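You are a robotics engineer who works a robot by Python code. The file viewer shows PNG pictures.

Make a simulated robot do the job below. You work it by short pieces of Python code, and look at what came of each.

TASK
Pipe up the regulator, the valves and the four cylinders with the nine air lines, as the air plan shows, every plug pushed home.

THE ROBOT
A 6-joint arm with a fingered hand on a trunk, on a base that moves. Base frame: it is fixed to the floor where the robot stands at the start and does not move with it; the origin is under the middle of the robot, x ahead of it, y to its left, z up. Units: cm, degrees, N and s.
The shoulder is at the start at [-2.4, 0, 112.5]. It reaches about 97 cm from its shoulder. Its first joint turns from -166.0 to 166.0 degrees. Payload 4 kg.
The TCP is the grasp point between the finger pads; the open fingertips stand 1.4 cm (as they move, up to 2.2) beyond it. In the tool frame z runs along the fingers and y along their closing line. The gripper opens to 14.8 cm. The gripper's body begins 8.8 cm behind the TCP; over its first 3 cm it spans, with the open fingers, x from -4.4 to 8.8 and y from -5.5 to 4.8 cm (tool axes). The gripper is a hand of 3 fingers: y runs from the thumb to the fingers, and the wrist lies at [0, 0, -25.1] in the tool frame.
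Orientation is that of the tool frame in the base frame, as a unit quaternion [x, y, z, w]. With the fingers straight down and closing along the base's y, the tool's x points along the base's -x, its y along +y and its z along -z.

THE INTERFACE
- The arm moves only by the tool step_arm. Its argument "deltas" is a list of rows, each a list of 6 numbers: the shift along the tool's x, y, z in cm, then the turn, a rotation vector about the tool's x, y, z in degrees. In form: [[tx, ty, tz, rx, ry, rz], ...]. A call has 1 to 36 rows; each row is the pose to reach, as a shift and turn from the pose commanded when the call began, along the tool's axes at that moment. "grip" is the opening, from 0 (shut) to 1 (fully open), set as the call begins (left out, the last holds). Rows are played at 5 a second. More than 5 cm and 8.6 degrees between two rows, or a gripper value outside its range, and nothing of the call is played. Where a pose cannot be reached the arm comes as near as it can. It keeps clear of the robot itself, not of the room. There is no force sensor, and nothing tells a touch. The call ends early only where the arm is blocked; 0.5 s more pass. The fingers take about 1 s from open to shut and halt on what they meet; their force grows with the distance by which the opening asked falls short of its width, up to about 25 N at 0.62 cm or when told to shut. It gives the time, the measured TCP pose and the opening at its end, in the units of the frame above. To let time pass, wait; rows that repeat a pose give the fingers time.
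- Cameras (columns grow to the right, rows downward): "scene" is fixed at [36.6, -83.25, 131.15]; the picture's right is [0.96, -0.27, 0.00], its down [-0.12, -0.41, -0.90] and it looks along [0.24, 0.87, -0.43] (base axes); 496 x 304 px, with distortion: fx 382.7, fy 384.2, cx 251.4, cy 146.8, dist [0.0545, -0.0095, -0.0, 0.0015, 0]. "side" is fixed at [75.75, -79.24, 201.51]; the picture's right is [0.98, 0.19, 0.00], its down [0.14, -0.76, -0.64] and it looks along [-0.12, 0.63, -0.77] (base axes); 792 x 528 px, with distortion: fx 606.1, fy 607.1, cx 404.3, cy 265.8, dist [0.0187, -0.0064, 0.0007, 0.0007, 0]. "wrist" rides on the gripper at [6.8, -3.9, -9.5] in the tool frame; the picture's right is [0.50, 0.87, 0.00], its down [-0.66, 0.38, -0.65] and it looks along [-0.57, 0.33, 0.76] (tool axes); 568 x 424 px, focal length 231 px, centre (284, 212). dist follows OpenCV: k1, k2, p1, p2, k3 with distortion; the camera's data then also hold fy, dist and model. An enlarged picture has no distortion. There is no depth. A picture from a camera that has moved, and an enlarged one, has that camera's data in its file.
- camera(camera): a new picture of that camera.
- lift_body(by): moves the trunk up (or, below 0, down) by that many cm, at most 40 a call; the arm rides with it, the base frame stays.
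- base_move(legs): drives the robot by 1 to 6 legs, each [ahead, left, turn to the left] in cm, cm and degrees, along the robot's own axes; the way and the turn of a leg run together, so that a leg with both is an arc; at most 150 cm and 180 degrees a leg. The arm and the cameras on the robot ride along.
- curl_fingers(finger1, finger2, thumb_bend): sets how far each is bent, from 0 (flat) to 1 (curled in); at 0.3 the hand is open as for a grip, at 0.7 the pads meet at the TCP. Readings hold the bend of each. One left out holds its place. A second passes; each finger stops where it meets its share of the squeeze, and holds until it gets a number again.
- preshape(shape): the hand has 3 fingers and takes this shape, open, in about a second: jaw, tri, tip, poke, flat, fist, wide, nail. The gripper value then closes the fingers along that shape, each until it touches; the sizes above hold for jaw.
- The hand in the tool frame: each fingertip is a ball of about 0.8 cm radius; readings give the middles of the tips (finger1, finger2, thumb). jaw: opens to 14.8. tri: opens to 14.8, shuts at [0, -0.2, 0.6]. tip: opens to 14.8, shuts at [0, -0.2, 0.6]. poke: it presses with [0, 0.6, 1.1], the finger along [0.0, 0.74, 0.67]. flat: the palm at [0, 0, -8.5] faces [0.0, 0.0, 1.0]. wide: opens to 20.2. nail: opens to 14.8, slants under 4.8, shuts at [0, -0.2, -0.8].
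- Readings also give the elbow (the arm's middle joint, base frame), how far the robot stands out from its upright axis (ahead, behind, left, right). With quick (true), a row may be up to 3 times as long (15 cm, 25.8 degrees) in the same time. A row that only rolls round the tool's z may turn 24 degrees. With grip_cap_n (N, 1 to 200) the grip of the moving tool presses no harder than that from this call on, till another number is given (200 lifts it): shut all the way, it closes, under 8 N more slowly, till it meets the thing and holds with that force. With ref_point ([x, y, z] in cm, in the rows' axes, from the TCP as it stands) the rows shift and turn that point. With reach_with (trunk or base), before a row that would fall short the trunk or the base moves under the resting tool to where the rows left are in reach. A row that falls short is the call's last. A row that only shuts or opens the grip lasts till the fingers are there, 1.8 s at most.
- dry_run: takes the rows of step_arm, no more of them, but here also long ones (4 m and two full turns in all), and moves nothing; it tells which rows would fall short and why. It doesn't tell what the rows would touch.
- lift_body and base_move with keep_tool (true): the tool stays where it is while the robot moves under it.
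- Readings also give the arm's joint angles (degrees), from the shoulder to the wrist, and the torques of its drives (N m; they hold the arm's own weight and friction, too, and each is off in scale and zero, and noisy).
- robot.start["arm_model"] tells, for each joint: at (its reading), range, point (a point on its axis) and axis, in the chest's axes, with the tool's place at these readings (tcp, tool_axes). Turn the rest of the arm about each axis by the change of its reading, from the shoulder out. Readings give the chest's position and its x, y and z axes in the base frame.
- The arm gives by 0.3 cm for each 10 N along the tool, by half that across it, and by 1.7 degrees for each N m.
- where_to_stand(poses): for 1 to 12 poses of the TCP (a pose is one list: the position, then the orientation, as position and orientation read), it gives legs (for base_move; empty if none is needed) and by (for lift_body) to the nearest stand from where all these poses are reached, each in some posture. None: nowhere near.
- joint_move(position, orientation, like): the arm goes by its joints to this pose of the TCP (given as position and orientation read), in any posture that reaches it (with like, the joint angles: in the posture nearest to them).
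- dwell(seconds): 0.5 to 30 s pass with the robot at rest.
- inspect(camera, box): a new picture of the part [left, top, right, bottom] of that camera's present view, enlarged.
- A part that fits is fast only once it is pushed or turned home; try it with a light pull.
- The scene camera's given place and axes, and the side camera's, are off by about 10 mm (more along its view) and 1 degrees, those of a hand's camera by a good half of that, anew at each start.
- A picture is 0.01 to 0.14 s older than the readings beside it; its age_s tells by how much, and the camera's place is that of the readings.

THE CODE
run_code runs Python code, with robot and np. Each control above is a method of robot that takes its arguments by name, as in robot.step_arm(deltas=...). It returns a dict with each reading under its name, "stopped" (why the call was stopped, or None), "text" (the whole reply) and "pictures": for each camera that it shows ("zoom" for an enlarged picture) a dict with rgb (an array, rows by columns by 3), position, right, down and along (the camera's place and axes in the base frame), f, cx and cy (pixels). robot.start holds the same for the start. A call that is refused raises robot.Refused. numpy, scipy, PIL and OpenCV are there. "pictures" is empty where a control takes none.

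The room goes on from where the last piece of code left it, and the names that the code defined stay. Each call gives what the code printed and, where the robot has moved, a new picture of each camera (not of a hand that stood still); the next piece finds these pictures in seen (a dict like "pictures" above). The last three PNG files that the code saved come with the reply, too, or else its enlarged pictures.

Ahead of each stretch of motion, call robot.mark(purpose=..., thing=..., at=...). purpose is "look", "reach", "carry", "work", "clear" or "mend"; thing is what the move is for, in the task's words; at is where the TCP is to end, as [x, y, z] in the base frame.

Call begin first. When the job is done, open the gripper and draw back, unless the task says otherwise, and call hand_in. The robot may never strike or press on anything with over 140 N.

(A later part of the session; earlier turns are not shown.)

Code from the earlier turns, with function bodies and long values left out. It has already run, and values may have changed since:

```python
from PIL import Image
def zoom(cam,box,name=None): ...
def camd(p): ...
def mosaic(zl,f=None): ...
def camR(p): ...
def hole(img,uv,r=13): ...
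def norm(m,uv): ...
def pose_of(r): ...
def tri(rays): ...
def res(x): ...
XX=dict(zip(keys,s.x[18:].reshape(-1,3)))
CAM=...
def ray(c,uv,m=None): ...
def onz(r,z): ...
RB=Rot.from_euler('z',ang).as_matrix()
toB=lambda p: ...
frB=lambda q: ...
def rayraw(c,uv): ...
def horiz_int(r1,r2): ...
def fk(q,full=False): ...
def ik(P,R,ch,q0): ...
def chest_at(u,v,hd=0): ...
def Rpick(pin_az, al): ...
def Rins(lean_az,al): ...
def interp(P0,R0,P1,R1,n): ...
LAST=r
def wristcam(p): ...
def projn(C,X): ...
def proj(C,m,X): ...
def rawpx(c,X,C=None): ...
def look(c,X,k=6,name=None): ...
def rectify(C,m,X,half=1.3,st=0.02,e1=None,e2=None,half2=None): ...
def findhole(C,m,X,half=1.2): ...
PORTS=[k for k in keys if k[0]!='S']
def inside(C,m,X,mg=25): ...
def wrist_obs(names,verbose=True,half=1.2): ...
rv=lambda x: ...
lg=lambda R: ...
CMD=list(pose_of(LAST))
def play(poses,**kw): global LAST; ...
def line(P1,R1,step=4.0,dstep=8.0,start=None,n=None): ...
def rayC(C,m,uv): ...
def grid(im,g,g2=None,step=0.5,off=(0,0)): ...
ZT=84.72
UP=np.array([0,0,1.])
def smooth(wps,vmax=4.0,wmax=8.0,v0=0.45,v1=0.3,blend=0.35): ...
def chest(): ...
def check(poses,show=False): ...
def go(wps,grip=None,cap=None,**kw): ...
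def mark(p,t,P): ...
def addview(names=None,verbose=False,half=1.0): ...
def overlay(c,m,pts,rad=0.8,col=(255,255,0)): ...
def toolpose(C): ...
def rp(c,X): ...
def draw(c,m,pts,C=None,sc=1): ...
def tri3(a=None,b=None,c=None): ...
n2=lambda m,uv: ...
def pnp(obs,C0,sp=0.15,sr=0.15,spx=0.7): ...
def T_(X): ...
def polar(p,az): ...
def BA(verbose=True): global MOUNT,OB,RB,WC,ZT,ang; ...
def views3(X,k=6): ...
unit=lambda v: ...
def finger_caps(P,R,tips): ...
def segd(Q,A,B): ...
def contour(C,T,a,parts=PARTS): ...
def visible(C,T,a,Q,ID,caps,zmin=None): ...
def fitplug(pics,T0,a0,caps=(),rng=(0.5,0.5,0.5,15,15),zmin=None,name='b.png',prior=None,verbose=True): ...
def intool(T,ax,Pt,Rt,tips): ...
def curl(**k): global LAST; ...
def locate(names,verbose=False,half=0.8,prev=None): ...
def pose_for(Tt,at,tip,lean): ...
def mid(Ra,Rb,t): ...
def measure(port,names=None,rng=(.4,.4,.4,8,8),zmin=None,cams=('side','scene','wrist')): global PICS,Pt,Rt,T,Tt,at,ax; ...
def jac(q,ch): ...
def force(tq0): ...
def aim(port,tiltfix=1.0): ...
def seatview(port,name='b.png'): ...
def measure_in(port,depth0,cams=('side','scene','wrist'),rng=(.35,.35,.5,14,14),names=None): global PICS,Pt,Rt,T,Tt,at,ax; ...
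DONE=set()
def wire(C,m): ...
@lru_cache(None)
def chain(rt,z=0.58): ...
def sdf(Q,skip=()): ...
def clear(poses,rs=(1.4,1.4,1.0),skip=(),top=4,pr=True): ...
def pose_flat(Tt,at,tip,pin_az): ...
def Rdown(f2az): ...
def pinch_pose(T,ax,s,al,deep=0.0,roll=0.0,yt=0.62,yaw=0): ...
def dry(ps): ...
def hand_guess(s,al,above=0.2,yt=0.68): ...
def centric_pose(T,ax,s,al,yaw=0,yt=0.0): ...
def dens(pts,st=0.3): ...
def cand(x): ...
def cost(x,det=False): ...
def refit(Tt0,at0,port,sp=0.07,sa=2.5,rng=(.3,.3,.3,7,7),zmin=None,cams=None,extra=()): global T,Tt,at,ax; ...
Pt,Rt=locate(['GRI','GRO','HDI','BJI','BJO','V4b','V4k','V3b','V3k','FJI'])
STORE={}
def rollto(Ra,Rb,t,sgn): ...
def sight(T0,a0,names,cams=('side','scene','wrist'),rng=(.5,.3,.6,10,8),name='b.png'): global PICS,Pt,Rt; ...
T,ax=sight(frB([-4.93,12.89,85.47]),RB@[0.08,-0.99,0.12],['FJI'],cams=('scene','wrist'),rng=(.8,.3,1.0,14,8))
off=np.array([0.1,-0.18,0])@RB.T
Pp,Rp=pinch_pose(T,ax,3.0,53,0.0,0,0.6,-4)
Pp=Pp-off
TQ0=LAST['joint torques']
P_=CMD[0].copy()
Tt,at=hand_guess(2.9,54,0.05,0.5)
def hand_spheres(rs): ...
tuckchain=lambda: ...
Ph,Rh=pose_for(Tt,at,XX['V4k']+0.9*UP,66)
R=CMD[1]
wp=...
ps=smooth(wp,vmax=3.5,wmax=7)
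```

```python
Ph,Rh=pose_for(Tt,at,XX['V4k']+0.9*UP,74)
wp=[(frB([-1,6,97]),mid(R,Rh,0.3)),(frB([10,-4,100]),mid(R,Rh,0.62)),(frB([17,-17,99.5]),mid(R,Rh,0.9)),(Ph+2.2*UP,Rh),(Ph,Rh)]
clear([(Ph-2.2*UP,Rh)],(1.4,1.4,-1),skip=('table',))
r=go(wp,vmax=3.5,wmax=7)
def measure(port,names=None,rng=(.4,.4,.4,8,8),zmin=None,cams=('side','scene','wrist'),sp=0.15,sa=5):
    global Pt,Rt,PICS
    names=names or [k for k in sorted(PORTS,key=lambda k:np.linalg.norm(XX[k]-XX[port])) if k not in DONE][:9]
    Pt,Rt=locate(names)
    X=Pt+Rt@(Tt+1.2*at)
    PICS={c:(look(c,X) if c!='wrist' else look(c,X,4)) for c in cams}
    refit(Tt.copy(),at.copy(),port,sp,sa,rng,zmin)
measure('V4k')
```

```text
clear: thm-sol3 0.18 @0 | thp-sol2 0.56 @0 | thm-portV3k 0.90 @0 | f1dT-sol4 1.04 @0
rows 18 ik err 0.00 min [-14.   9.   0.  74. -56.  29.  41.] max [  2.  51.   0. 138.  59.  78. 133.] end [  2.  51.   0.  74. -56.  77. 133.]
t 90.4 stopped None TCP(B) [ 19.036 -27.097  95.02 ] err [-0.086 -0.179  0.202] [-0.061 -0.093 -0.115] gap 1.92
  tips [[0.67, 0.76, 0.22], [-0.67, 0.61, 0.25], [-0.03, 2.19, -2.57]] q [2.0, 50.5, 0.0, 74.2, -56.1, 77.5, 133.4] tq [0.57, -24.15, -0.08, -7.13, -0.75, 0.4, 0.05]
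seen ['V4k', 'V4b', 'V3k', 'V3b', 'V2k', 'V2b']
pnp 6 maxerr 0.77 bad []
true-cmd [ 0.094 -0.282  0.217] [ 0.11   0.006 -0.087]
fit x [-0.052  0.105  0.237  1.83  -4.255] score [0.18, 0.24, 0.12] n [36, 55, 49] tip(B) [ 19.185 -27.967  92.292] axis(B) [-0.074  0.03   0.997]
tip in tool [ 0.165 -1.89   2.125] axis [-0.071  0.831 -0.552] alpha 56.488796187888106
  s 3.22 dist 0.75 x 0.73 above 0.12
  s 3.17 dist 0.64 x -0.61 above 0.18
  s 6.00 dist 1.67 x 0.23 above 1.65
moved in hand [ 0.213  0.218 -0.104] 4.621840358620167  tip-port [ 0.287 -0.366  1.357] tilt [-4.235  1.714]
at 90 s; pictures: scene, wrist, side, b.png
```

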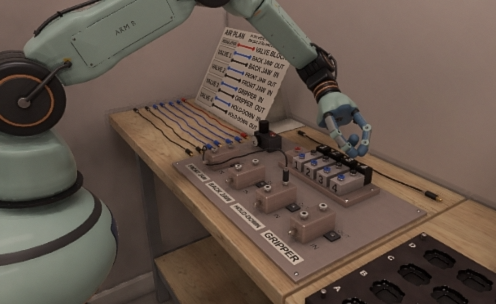

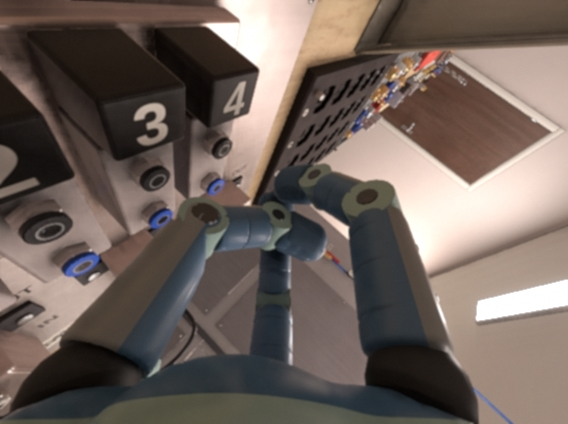

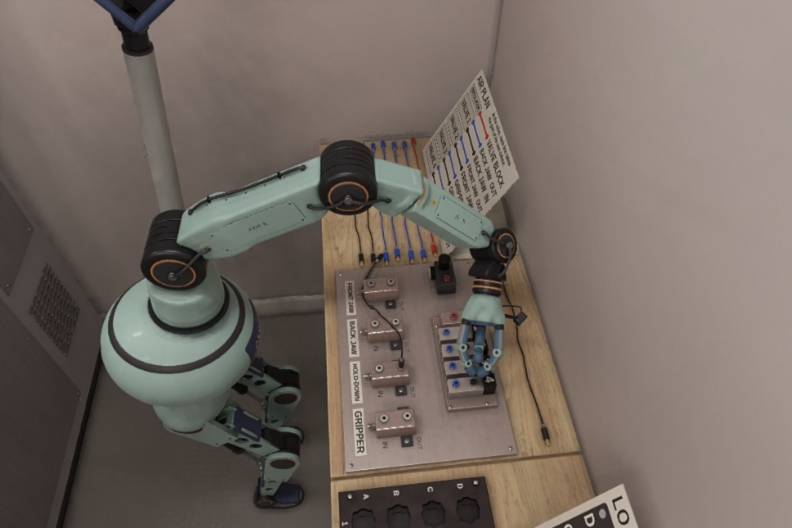

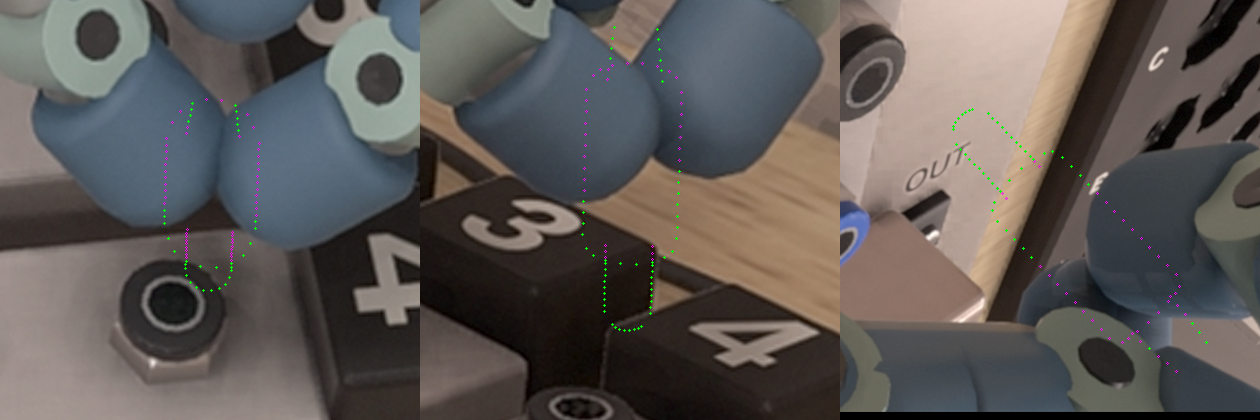

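```python
X=frB([0,5,86.5])
a=look('side',X,6);b=look('scene',X,6)
Image.fromarray(a['rgb']).save('a.png');Image.fromarray(b['rgb']).resize((992,608),Image.BICUBIC).save('b.png')
```

```text
at 90 s; pictures: a.png, b.png
```

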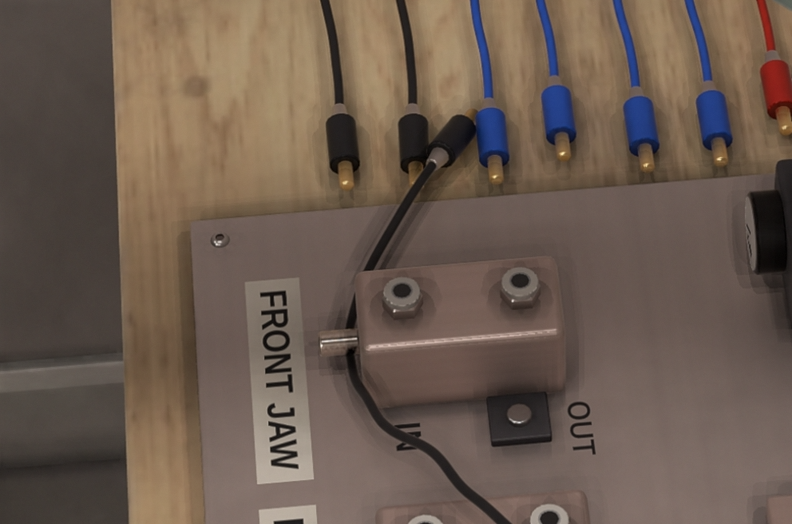

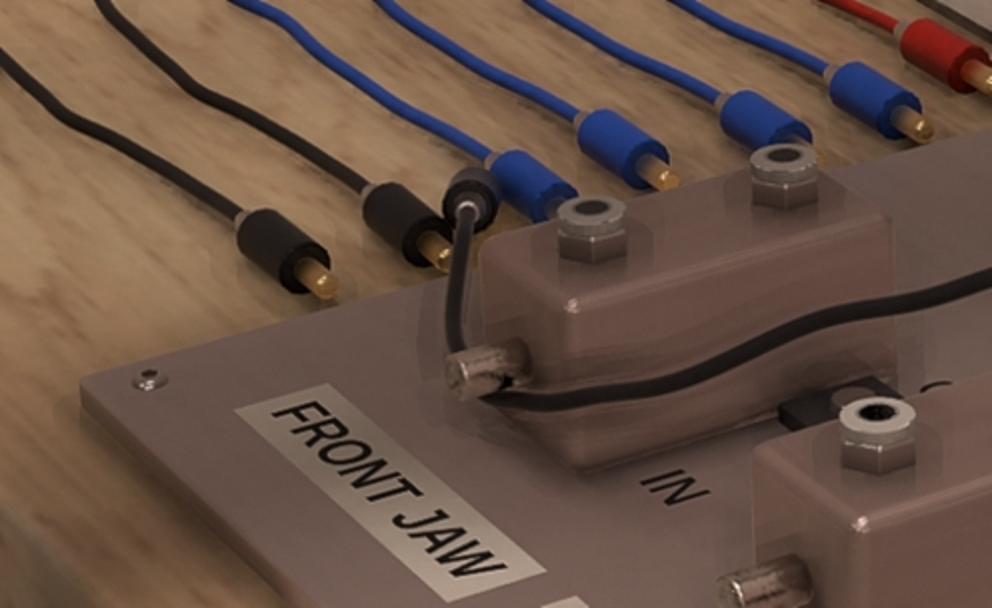

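```python
pb=tri([rayC(CAM['side'],a,(433,166)),rayC(CAM['scene'],b,(468/2,212/2))]);print('boot end',toB(pb))
pts=[((400,212),(457,300)),((372,265),None)]
a0=unit(pb-frB([4.0,13.3,ZT+.4]))
Tk,ak=fitplug([(CAM['side'],a),(CAM['scene'],b)],pb-4.4*a0,a0,(),rng=(.4,.5,.4,12,12))
for nm in ('k3','b1'):
    t_,a_=fitplug([(CAM['side'],a),(CAM['scene'],b)],frB(STORE[nm][0]),RB@STORE[nm][1],[(Tk+1.5*ak,Tk+3.3*ak,.62),(frB([-.5,0,88.4]),frB([5,0,88.4]),2.3)],rng=(.4,.1,.4,8,3),name=None);STORE[nm]=(toB(t_),a_@RB)
LOOSE=dict(STORE)
out=[]
for al in (45,52,58):
  for s_ in (2.8,3.1,3.3):
   for ro in (-30,-15,0,15,30):
    P,R=pinch_pose(Tk,ak,s_,al,-0.05,ro,0.7,0);o=clear([(P,R)],(1.75,1.75,-1),top=3,pr=False);out.append((o[0][1][0],al,s_,ro,[(n,v[1],round(v[0],2)) for n,v in o]))
for o in sorted(out,reverse=True)[:6]: print(o)
```

```text
boot end [ 1.845  9.714 86.556]
fit x [ 0.269 -0.434 -0.423 -3.007  4.603] score [0.41, 0.58] n [70, 56] tip(B) [ 3.896 13.772 84.845] axis(B) [-0.442 -0.836  0.325]
fit x [-0.08  -0.009  0.061  1.835 -0.819] score [0.41, 0.52] n [78, 74] tip(B) [ 1.113  9.384 85.66 ] axis(B) [ 0.039  0.999 -0.014]
fit x [-0.115  0.07   0.026  0.803 -2.083] score [0.42, 0.38] n [78, 45] tip(B) [ 4.46   9.306 85.753] axis(B) [ 0.011  0.999 -0.033]
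(np.float64(-0.8008879755564573), 58, 3.3, 15, [('loosek3', 'f2dT', np.float64(-0.8)), ('looseb1', 'f1d', np.float64(-0.52)), ('table', 'f1dT', np.float64(-0.38))])
(np.float64(-0.8163848152417302), 52, 3.3, 15, [('loosek3', 'f2dT', np.float64(-0.82)), ('board', 'f1d', np.float64(-0.5)), ('looseb1', 'f1d', np.float64(-0.48))])
(np.float64(-0.8331276280496203), 45, 3.3, 15, [('loosek3', 'f2dT', np.float64(-0.83)), ('board', 'f1d', np.float64(-0.68)), ('looseb1', 'f1d', np.float64(-0.43))])
(np.float64(-0.8695203431048979), 58, 3.1, 15, [('loosek3', 'f2dT', np.float64(-0.87)), ('looseb1', 'f1d', np.float64(-0.7)), ('table', 'f1dT', np.float64(-0.45))])
(np.float64(-0.8826758566186215), 58, 2.8, 30, [('table', 'f1dT', np.float64(-0.88)), ('board', 'f1m', np.float64(-0.84)), ('loosek3', 'f2dT', np.float64(-0.56))])
(np.float64(-0.8848760009595231), 52, 3.1, 15, [('loosek3', 'f2dT', np.float64(-0.88)), ('looseb1', 'f1d', np.float64(-0.66)), ('board', 'f1d', np.float64(-0.57))])
at 90 s; pictures: b.png
```

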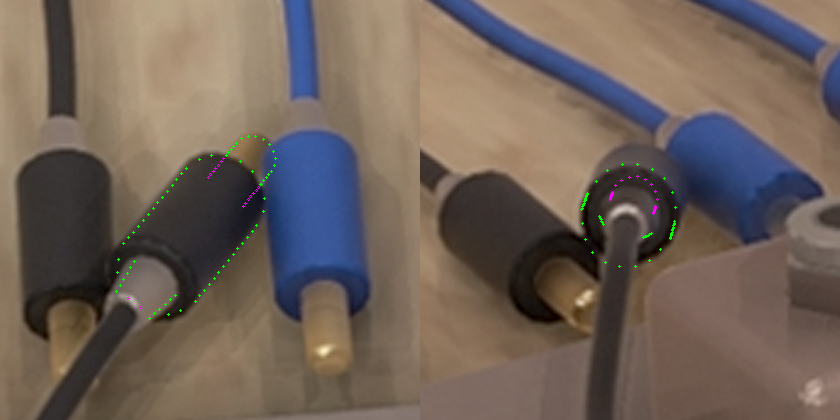

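```python
for uv in ((400,212),(385,238),(372,265)):
    print([toB(onz(rayC(CAM['side'],a,uv),z)).round(2) for z in (86.3,86.8,87.3)])
def ray_curve(r1,c,m,poly):
    """point on ray r1 whose image in camera c is nearest to the drawn polyline"""
    poly=dens(poly,1.0);best=min(((np.linalg.norm(poly-proj(CAM[c],m,onz(r1,z)),axis=1).min(),z) for z in np.arange(85.2,112,.05)));return toB(onz(r1,best[1])),best[0]
poly=np.array([(468,215),(461,260),(456,305),(457,345),(475,385)])/2
for uv in ((415,190),(400,212),(385,238),(372,265)): print(ray_curve(rayC(CAM['side'],a,uv),'scene',b,poly))
```

```text
[array([ 0.32,  7.6 , 86.3 ]), array([ 0.31,  7.2 , 86.8 ]), array([ 0.3 ,  6.79, 87.3 ])]
[array([-0.39,  6.31, 86.3 ]), array([-0.4 ,  5.91, 86.8 ]), array([-0.41,  5.51, 87.3 ])]
[array([-1.02,  4.96, 86.3 ]), array([-1.02,  4.57, 86.8 ]), array([-1.03,  4.17, 87.3 ])]
(array([ 1.007,  8.169, 86.95 ]), np.float64(0.16433917744455126))
(array([ 0.302,  6.913, 87.15 ]), np.float64(0.07932296808180796))
(array([-0.401,  5.785, 86.95 ]), np.float64(0.24370367973023682))
(array([-1.02 ,  4.726, 86.6  ]), np.float64(0.28706576095648456))
at 90 s; pictures: none, as the robot has not moved
```

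```python
LINES={'k1':dens([(4.6,-22.4,94),(4.5,-22,97.5),(3.8,-18,100),(2.5,-12,97.5),(0.3,-6,92),(-2.0,-1.5,87.6),(-2.1,0.5,87)])}
Rg=Rdown(149);Pg=frB([0.25,6.85,86.95+0.55])-RB@[0.1,-0.12,0];R=CMD[1]
wp=[(frB([17,-20,100]),mid(R,Rg,0.15)),(frB([9,2,99]),mid(R,Rg,0.8)),(Pg+6*UP,Rg),(Pg+2*UP,Rg),(Pg,Rg)]
ps=smooth(wp,vmax=4.5,wmax=8.3);clear(ps,(1.9,1.9,1.9),skip=('table',));assert check(ps)
mark('mend','first black air line, caught under the piston rod',Pg)
r=play(ps,grip=0.14,grip_cap_n=10)
a,b,c=views3(Pg-0.5*UP)
```

```text
clear: f1m-FJ -0.12 @13 | f1dT-board 0.30 @13 | f1m-portFJI 0.55 @13 | thdT-loosek3 1.18 @13
rows 14 ik err 0.00 min [-18.  15.   0.  75. -53.  23. 134.] max [  1.  48.   0. 127.  -5.  80. 174.] end [-18.  23.   0. 127.  -6.  23. 174.]
Traceback (most recent call last):
  File "code80", line 5, in <module>
    ps=smooth(wp,vmax=4.5,wmax=8.3);clear(ps,(1.9,1.9,1.9),skip=('table',));assert check(ps)
                                                                                   ~~~~~^^^^
AssertionError
at 90 s; pictures: none, as the robot has not moved
```

```python
Rg=Rdown(-91);Pg=frB([0.5,7.25,86.9+0.55])-RB@[0.1,-0.12,0];R=CMD[1]
wp=[(frB([17,-20,100]),mid(R,Rg,0.15)),(frB([9,2,99]),mid(R,Rg,0.8)),(Pg+6*UP,Rg),(Pg+2*UP,Rg),(Pg,Rg)]
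ps=smooth(wp,vmax=4.5,wmax=8.3);clear(ps,(1.85,1.85,1.85),skip=('table',));assert check(ps)
r=play(ps,grip=0.135,grip_cap_n=10)
a,b,c=views3(Pg-0.5*UP)
```

```text
clear: f1dT-board 0.25 @14 | f2m-FJ 0.30 @14 | f1dT-loosek3 0.95 @14 | f2m-portFJI 0.95 @14
rows 15 ik err 0.00 min [-18.  15.   0.  78. -55.  23.  54.] max [  0.  47.   0. 126.  -5.  76. 131.] end [-18.  23.   0. 126.  -6.  23.  55.]
t 93.8 stopped None TCP(B) [ 0.435  7.564 87.49 ] err [0.035 0.194 0.04 ] [-0.066 -0.148  0.015] gap 1.88
  tips [[1.42, 0.88, 0.64], [-1.63, 0.96, 0.64], [0.08, -1.7, 0.63]] q [-18.4, 23.4, 0.0, 126.2, -6.5, 23.1, 55.4] tq [0.22, -15.72, -0.28, -4.71, 0.04, -0.19, 0.05]
at 94 s; pictures: scene, wrist, side, a.png, c.png
```

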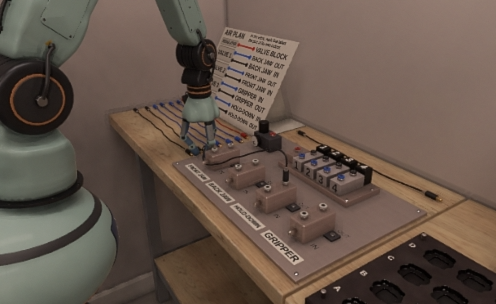

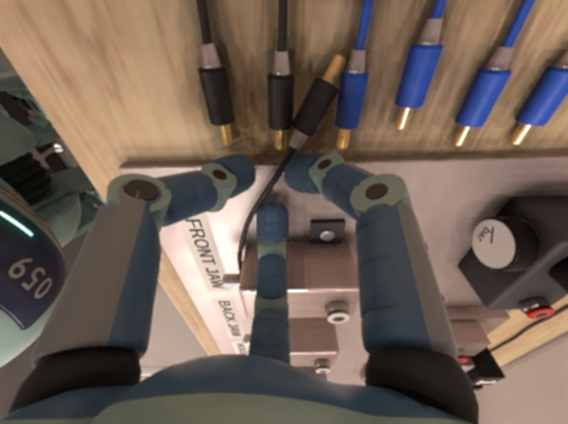

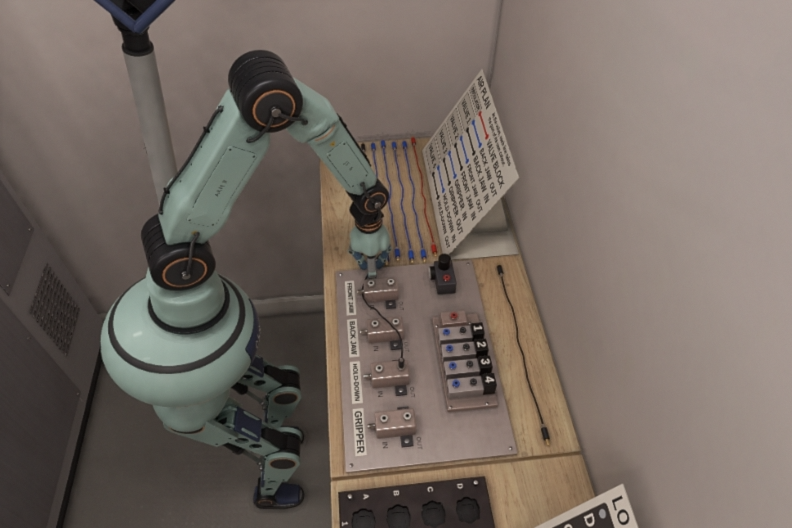

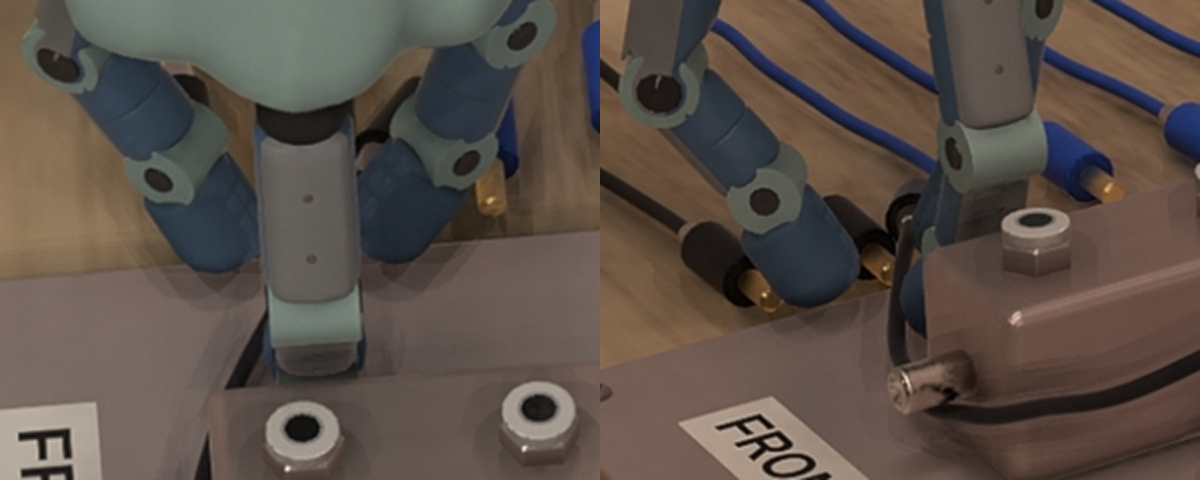

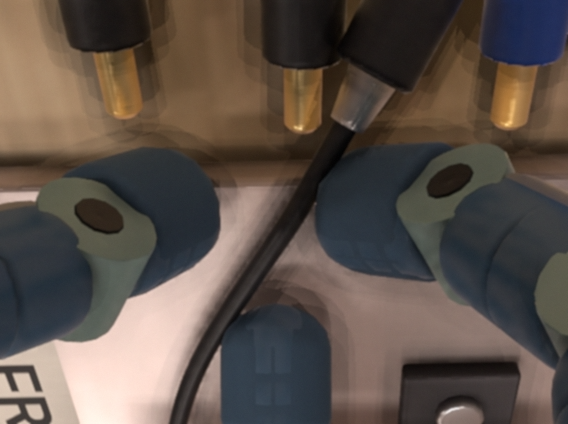

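```python
r=play([tuple(CMD)]*3,grip=0,grip_cap_n=10)
R=CMD[1];P_=CMD[0].copy();Ry=lambda d:rv(UP*d)@R
wp=[(P_+2.0*UP+RB@[-0.5,0,0],Ry(2)),(frB([-8.0,7.2,89.3]),Ry(40)),(frB([-7.5,6.8,95]),Ry(42)),(frB([-5.3,7.2,94]),Ry(42))]
clear(smooth(wp),(1.2,1.2,1.2),skip=('table',))
r=go(wp,vmax=2.5)
X=frB([-4,5,89]);a=look('side',X,5);b=look('scene',X,5)
Image.fromarray(b['rgb']).resize((992,608),Image.BICUBIC).save('b.png')
```

```text
t 95.3 stopped None TCP(B) [ 0.413  7.56  87.54 ] err [0.013 0.19  0.09 ] [-0.066 -0.148  0.015] gap 0.0
  tips [[0.81, 0.48, 0.77], [-0.63, 0.42, 0.71], [-0.05, -0.67, 0.73]] q [-18.4, 23.3, 0.0, 126.3, -6.5, 23.1, 55.4] tq [-0.39, -15.01, -0.21, -4.78, -0.01, -0.25, 0.06]
clear: f2m-FJ 1.49 @0 | f1dT-board 2.06 @0 | f2m-portFJI 2.13 @0 | f1dT-loosek3 2.36 @0
rows 11 ik err 0.00 min [-23.   6.   0. 127.  -9.  19.  15.] max [-18.  22.   0. 140.  -6.  29.  53.] end [-21.   9.   0. 135.  -6.  29.  15.]
t 97.9 stopped None TCP(B) [-5.317  7.118 94.01 ] err [-0.017 -0.082  0.01 ] [-0.145  0.332 -0.023] gap 0.0
  tips [[0.77, 0.5, 0.66], [-0.63, 0.42, 0.71], [-0.07, -0.7, 0.67]] q [-21.2, 8.8, 0.0, 135.1, -5.6, 29.5, 15.0] tq [-0.02, -12.03, -0.19, -5.09, -0.13, -0.21, 0.13]
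at 98 s; pictures: scene, wrist, side, b.png
```

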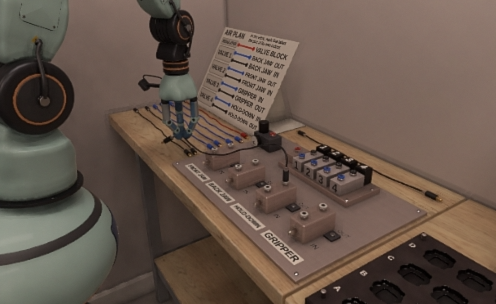

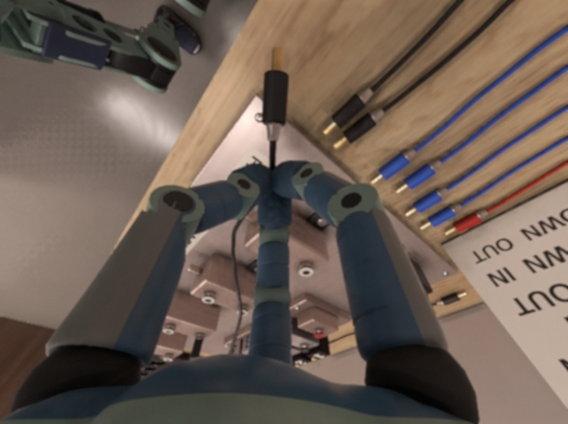

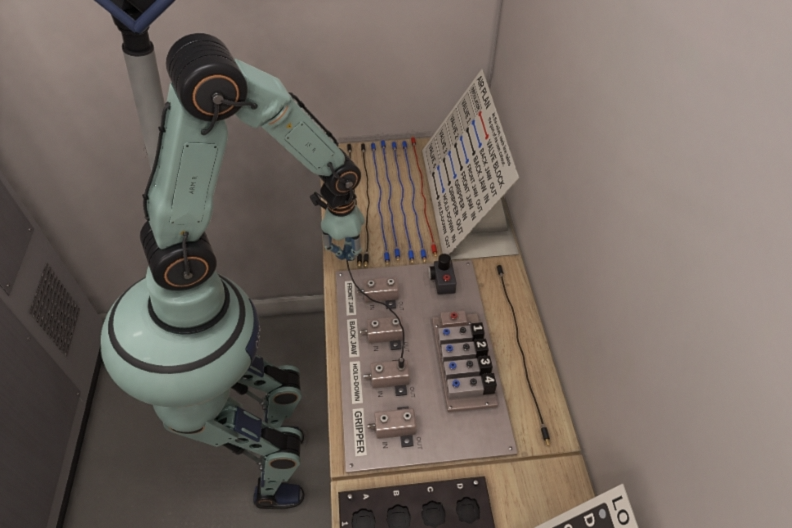

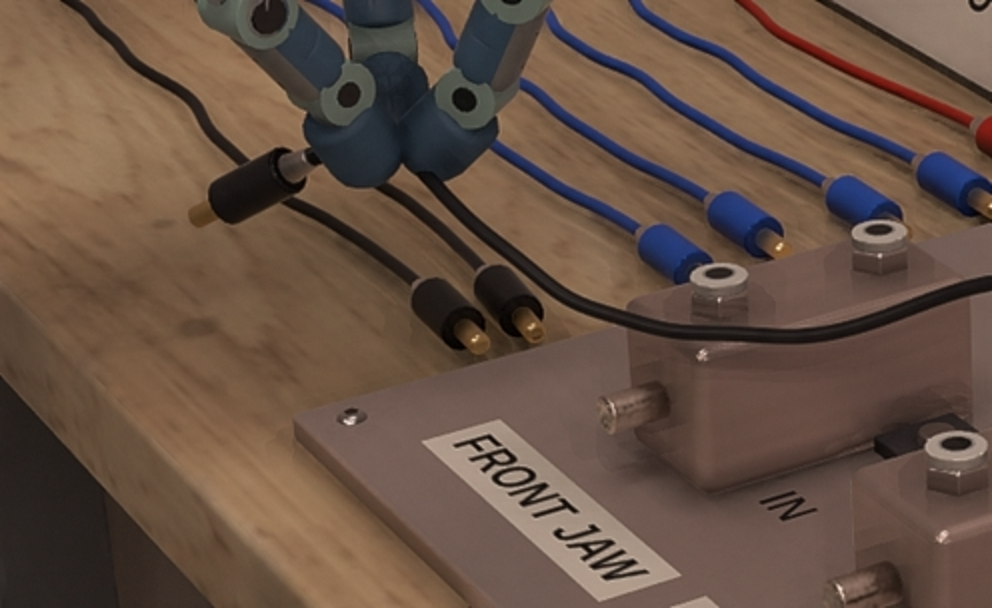

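```python
Rd=Ry(12);Pd=frB([-5.3,7.7,88.1])
r=go([(Pd+2*UP,Rd),(Pd,Rd)],vmax=2.5)
r=play([tuple(CMD)]+[(Pd+h*UP,Rd) for h in (0.1,1.0,2.6,3.4)],grip=0.14)
X=frB([-5.5,9,86.5]);a,b,c=views3(X)
c=zoom('wrist',[150,20,400,207],'c.png');_=look('scene',frB([-3,3,87]),5,'b.png')
```

```text
rows 7 ik err 0.00 min [-22.  10.   0. 135.  -9.  19.  19.] max [-21.  18.   0. 136.  -6.  28.  49.] end [-22.  18.   0. 136.  -9.  19.  49.]
t 99.8 stopped None TCP(B) [-5.183  7.59  88.2  ] err [ 0.117 -0.11   0.1  ] [-0.002  0.256 -0.124] gap 0.0
  tips [[0.82, 0.39, 0.71], [-0.5, 0.49, 0.71], [-0.07, -0.7, 0.67]] q [-21.5, 18.4, 0.0, 135.9, -8.2, 19.0, 48.3] tq [-0.84, -13.39, -0.27, -3.99, -0.12, -0.24, 0.16]
t 102.0 stopped None TCP(B) [-5.284  7.704 91.54 ] err [0.016 0.004 0.04 ] [0.05  0.154 0.038] gap 2.11
  tips [[1.61, 0.83, 0.59], [-1.56, 0.98, 0.62], [-0.06, -1.73, 0.57]] q [-21.8, 12.8, 0.0, 135.5, -6.4, 24.9, 46.6] tq [0.07, -11.97, -0.13, -5.36, -0.03, -0.08, 0.13]
at 102 s; pictures: scene, wrist, side, a.png, c.png, b.png
```

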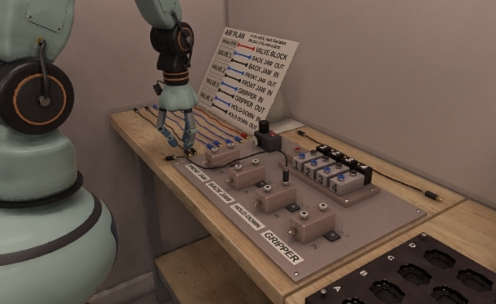

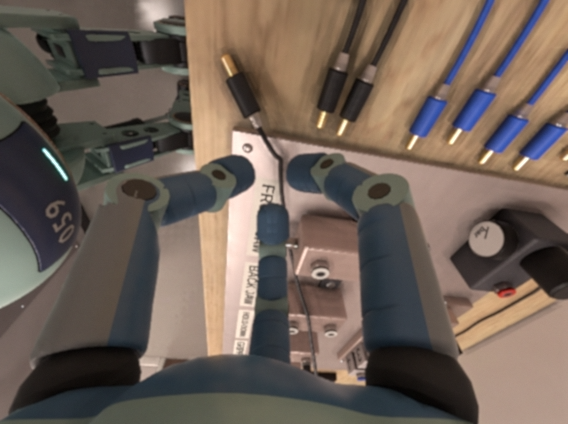

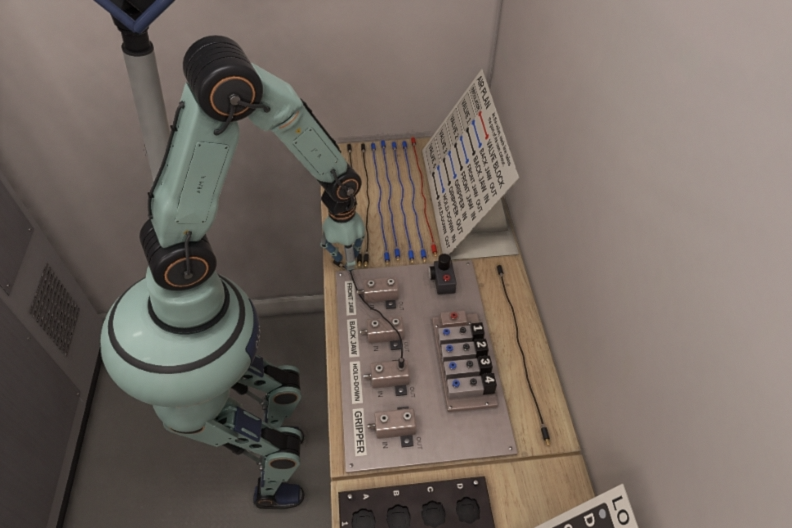

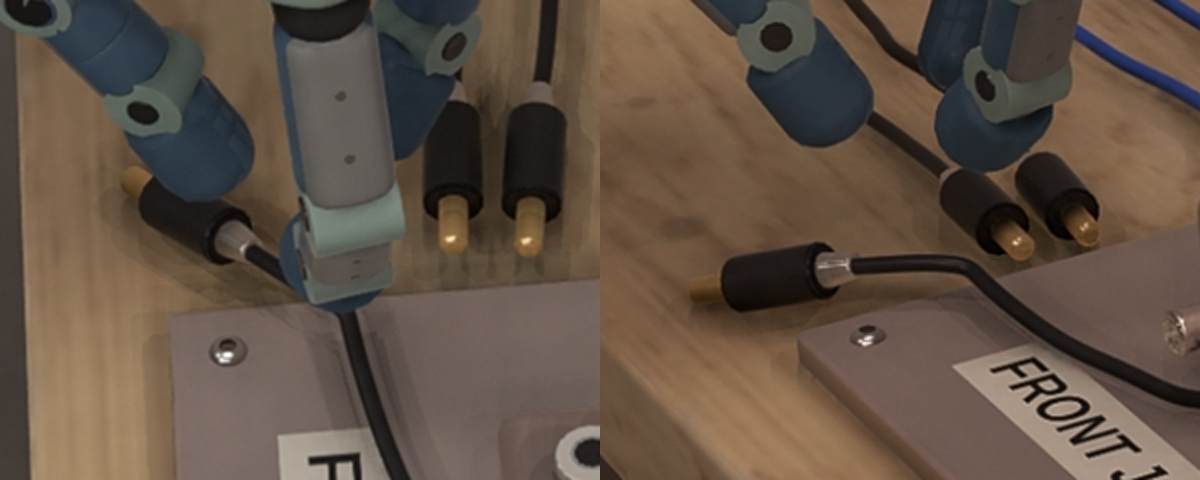

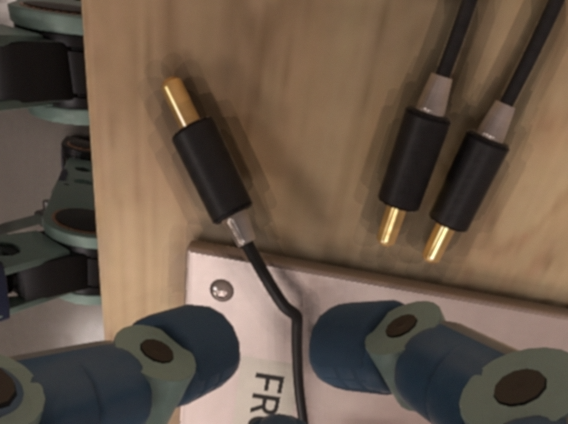

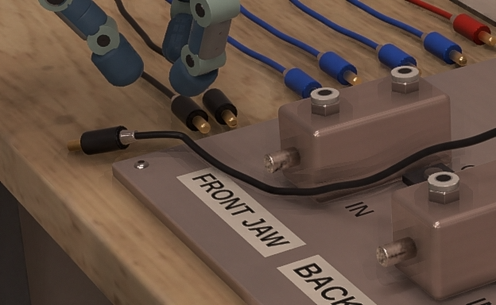

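```python
Pt,Rt=locate(['FJI','FJO','BJI','BJO','REG'])
pw=c
t0=tri([rayC(CAM['wrist'],c,(172,80)),rayC(CAM['scene'],b,(0,0))]) if False else onz(rayC(CAM['wrist'],c,(172,80)),ZT+0.35)
t1=onz(rayC(CAM['wrist'],c,(244,245)),ZT+1.5);print(toB(t0),toB(t1))
Tk,ak=fitplug([(CAM['side'],a),(CAM['scene'],b),(CAM['wrist'],c)],t0,unit(t1-t0),finger_caps(Pt,Rt,LAST['fingertips']),rng=(.4,.5,.4,10,14))
print('incl',np.degrees(np.arcsin(ak[2])),'h at s=3',(Tk+3*ak)[2]-ZT)
for nm,u in (('k2',-1.9),('k3',-0.3)):
    t_,a_=fitplug([(CAM['side'],a),(CAM['wrist'],c)],frB([u,9.5,ZT+.58]),RB@[0.05,1,0],(),rng=(.5,.1,.5,10,3),name=None);STORE[nm]=(toB(t_),a_@RB)
LOOSE=dict(STORE)
_=look('side',frB([-3,0,87]),6,'a.png')
```

```text
seen ['FJI', 'BJO', 'REG']
pnp 3 maxerr 0.21 bad []
true-cmd [ 0.176 -0.097  0.087] [ 0.171  0.029 -0.021]
[-8.875 12.644 85.432] [-6.524  9.183 86.582]
fit x [ 0.067 -0.123 -0.07  -3.355  1.758] score [0.39, 0.43, 0.38] n [59, 78, 82] tip(B) [-9.001 12.586 85.26 ] axis(B) [ 0.584 -0.756  0.294]
incl 17.095587931026454 h at s=3 1.0600296903811852
fit x [-0.448  0.012  0.135  0.377 -1.269] score [0.46, 0.38] n [78, 82] tip(B) [-2.348  9.658 85.701] axis(B) [ 0.056  0.998 -0.022]
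fit x [-0.422  0.025 -0.103  4.291 -0.308] score [0.49, 0.4] n [78, 82] tip(B) [-0.816  9.426 85.693] axis(B) [ 0.124  0.992 -0.005]
at 102 s; pictures: b.png, a.png
```

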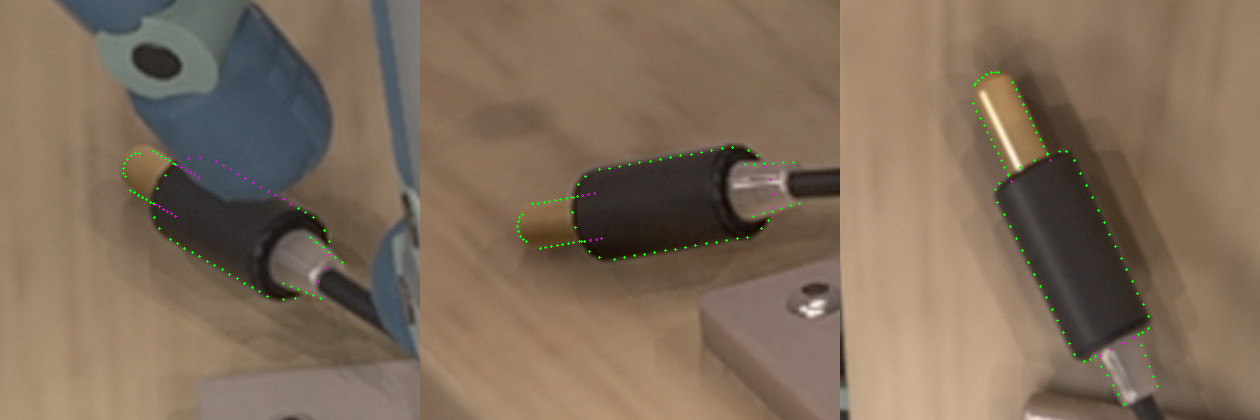

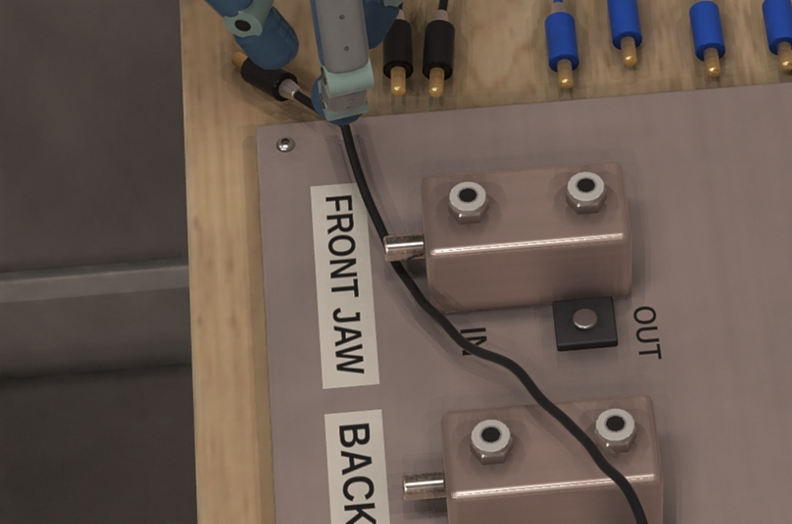

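```python
LINES={}
def search_pinch(Tk,ak,als=(40,46,52),ss=(2.7,3.0,3.2),ros=(-15,-8,0,8,15),yws=(-8,0,8),dps=(0.25,0.1,0,-0.1,-0.2),rs=(1.75,1.75,-1),n=6):
    out=[]
    for al in als:
      for s_ in ss:
        for ro in ros:
          for yw in yws:
            for dp in dps:
                P,R=pinch_pose(Tk,ak,s_,al,dp,ro,0.75,yw);o=clear([(P,R)],rs,top=3,pr=False)
                if o[0][1][0]>-0.13: out.append((round(dp-0.004*abs(yw)-0.002*abs(ro)-0.002*al,3),dp,al,s_,ro,yw,[(n_,v[1],round(float(v[0]),2)) for n_,v in o]));break
    for o in sorted(out,reverse=True)[:n]: print(o)
search_pinch(Tk,ak,ss=(2.4,2.7,3.0))
```

```text
(0.126, 0.25, 46, 3.0, 0, -8, [('board', 'f2d', -0.13), ('table', 'f1dT', -0.09), ('loosek2', 'f1d', 0.61)])
(0.114, 0.25, 52, 3.0, 0, -8, [('table', 'f1dT', -0.08), ('board', 'f2d', -0.05), ('loosek2', 'f1d', 0.7)])
(0.008, 0.1, 46, 2.7, 0, 0, [('board', 'f2d', -0.12), ('table', 'f1dT', -0.03), ('loosek2', 'f1m', 0.62)])
(0.008, 0.1, 46, 2.4, 0, 0, [('table', 'f1dT', -0.12), ('board', 'f2d', 0.05), ('loosek2', 'f1m', 0.65)])
(-0.004, 0.1, 52, 3.0, 0, 0, [('board', 'f2d', -0.13), ('table', 'f1dT', 0.06), ('loosek2', 'f1d', 0.74)])
(-0.004, 0.1, 52, 2.7, 0, 0, [('board', 'f2d', -0.04), ('table', 'f1dT', -0.02), ('loosek2', 'f1d', 0.81)])
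at 102 s; pictures: none, as the robot has not moved
```

```python
Pp,Rp=pinch_pose(Tk,ak,2.95,48,0.22,0,0.7,-7);Pp=Pp-RB@[0.15,-0.12,0]
mark('reach','other plug of the first black air line',Pp)
R=CMD[1]
r=go([(Pp+3.2*UP,mid(R,Rp,.8)),(Pp+1.8*UP,Rp)],cap=200,vmax=3)
r=curl(thumb_bend=0.91)
T,ax=sight(Tk,ak,['FJI','FJO'],cams=('scene','wrist'),rng=(.3,.2,.3,5,5))
_=intool(T,ax,Pt-1.8*UP,Rt,LAST['fingertips'])
```

```text
rows 8 ik err 0.00 min [-21.  13.   0. 133.  -2.  26.  31.] max [-11.  22.   0. 135.  43.  33.  45.] end [-11.  22.   0. 133.  43.  33.  31.]
t 104.1 stopped None TCP(B) [-7.422 10.764 88.59 ] err [ 0.184 -0.013  0.106] [ 0.036  0.254 -0.206] gap 2.11
  tips [[1.61, 0.83, 0.59], [-1.56, 0.98, 0.62], [-0.06, -1.73, 0.57]] q [-10.4, 22.2, 0.0, 133.3, 42.3, 33.7, 31.2] tq [-0.47, -13.93, -0.2, -4.41, 0.02, 0.29, 0.12]
t 105.3 None bend [0.64, 0.64, 0.95] tips [[1.61, 0.83, 0.59], [-1.56, 0.98, 0.62], [0.0, 2.07, -2.2]] err [0.168 0.002 0.106] tq [-0.11, -14.5, -0.36, -3.75, 0.04, 0.2, 0.08]
seen ['FJI']
pnp 1 maxerr 0.01 bad []
true-cmd [ 0.3   -0.326 -0.069] [-0.06   0.143 -0.118]
fit x [ 0.063 -0.064  0.174 -0.27   1.964] score [0.35, 0.38] n [60, 61] tip(B) [-8.935 12.387 85.211] axis(B) [ 0.582 -0.745  0.327]
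tip in tool [-0.413 -1.67   2.325] axis [ 0.121  0.712 -0.691] alpha 46.256038604133
  s 3.23 dist 1.72 x 1.63 above -0.49
  s 2.93 dist 1.63 x -1.50 above -0.62
  s 5.84 dist 0.71 x -0.29 above 0.64
at 105 s; pictures: scene, wrist, side, b.png
```

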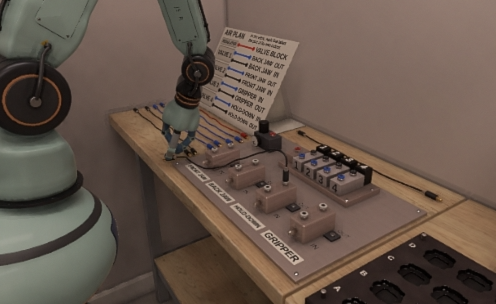

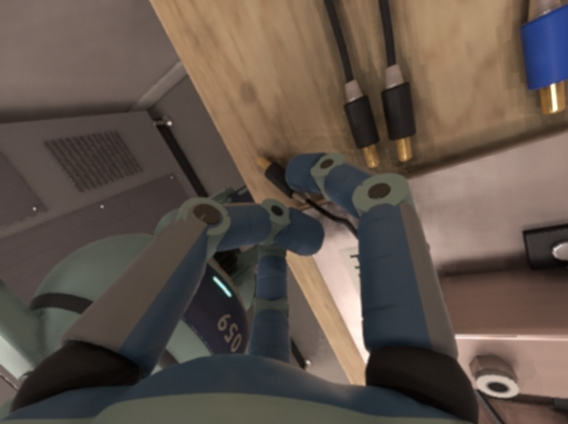

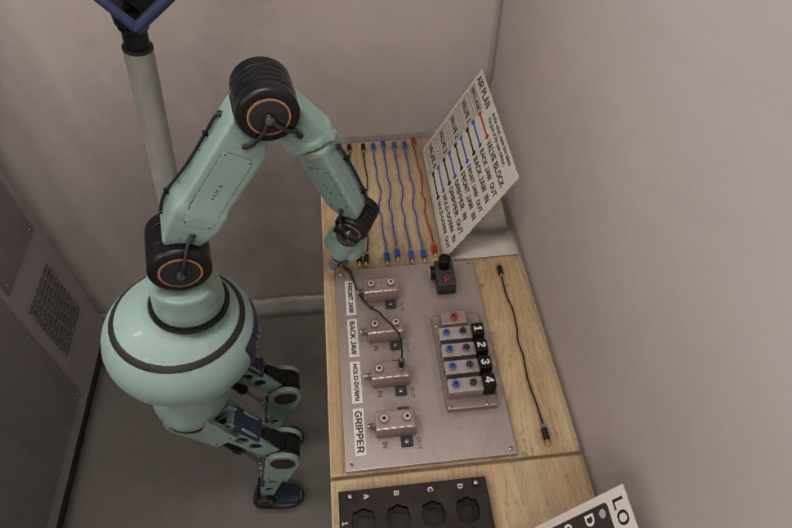

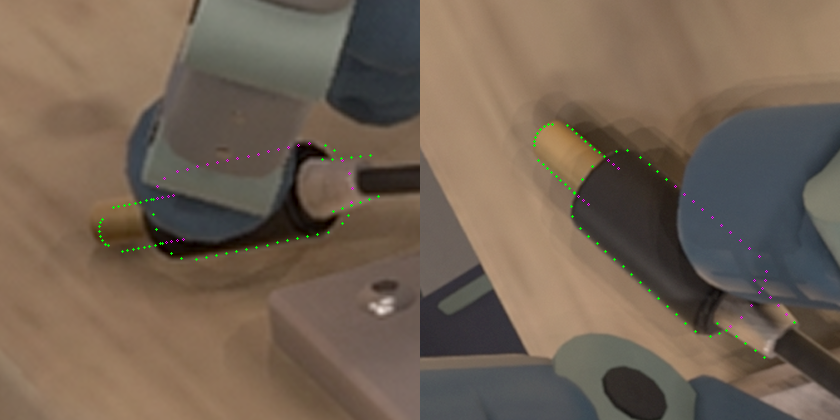

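```python
TQ0=LAST['joint torques'];Pp2=Pp+RB@[-0.05,0.1,0]
r=play([(Pp2+h*UP,Rp) for h in (1.0,0.35,0.05,0)]);print('F',force(TQ0))
r=curl(finger1=0.76,finger2=0.76,thumb_bend=0.98);print('F',force(TQ0))
mark('carry','first black air line to valve 4, black port',XX['V4k']+3*UP)
R=CMD[1]
r=go([(Pp2+RB@[-0.6,-0.2,1.3],R),(Pp2+RB@[-5,-2,2.2],R),(Pp2+RB@[-4.5,-3.5,9],R)],vmax=2.5)
Tt,at=hand_guess(3.1,52,-0.05,0.6)
measure('FJI',['FJI','FJO','BJI','BJO'],rng=(.4,.5,.5,10,14),sp=0.3,sa=10)
_=look('scene',frB([-4,0,89]),4,'a.png')
```

```text
t 106.6 stopped None TCP(B) [-7.54  10.789 86.8  ] err [ 0.117 -0.088  0.116] [-0.061  0.33  -0.026] gap 2.21
  tips [[1.5, 0.94, 0.51], [-1.59, 0.78, 0.63], [-0.03, 2.3, -2.48]] q [-10.7, 25.0, 0.0, 133.2, 45.2, 31.6, 27.9] tq [-0.59, -13.64, -0.15, -3.46, 0.04, -0.03, 0.13]
F [ 0.056 -0.977  3.597]
t 107.9 None bend [0.68, 0.68, 1.0] tips [[1.22, 0.46, 0.48], [-1.3, 0.57, 0.56], [0.0, 2.84, -3.67]] err [ 0.076  0.019 -0.094] tq [-0.05, -15.34, -0.22, -3.4, 0.01, 0.28, 0.13]
F [ 0.311  0.735 -1.402]
rows 7 ik err 0.00 min [-11.   6.   0. 135.  34.  31.  24.] max [ -6.  23.   0. 143.  47.  41.  36.] end [ -6.   6.   0. 141.  34.  41.  36.]
t 109.8 stopped None TCP(B) [-12.045   7.379  95.61 ] err [ 0.111  0.001 -0.074] [-0.061  0.33  -0.026] gap 3.32
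  tips [[1.22, 0.46, 0.48], [-1.21, 0.48, 0.44], [0.0, 2.84, -3.67]] q [-5.9, 5.8, 0.0, 141.4, 34.0, 41.4, 36.7] tq [0.49, -11.01, -0.25, -4.91, 0.02, 0.25, 0.15]
seen ['FJI']
pnp 1 maxerr 0.03 bad []
true-cmd [ 0.187 -0.196 -0.051] [-0.046  0.055 -0.058]
fit x [ 0.189  0.174  0.118 -4.012 -0.541] score [0.22, 0.37, 0.39] n [14, 42, 60] tip(B) [-13.541   9.297  94.48 ] axis(B) [ 0.556 -0.802  0.217]
tip in tool [-0.273 -1.892  2.15 ] axis [ 0.07   0.792 -0.607] alpha 52.64289070223719
  s 2.98 dist 1.29 x 1.28 above -0.11
  s 2.85 dist 1.14 x -1.14 above -0.09
  s 7.30 dist 1.76 x -0.24 above 1.74
moved in hand [-0.273 -0.019 -0.22 ] 4.042001379671861  tip-port [-13.541   9.297   3.646] tilt [ 31.885 -45.951]
at 110 s; pictures: scene, wrist, side, b.png, a.png
```

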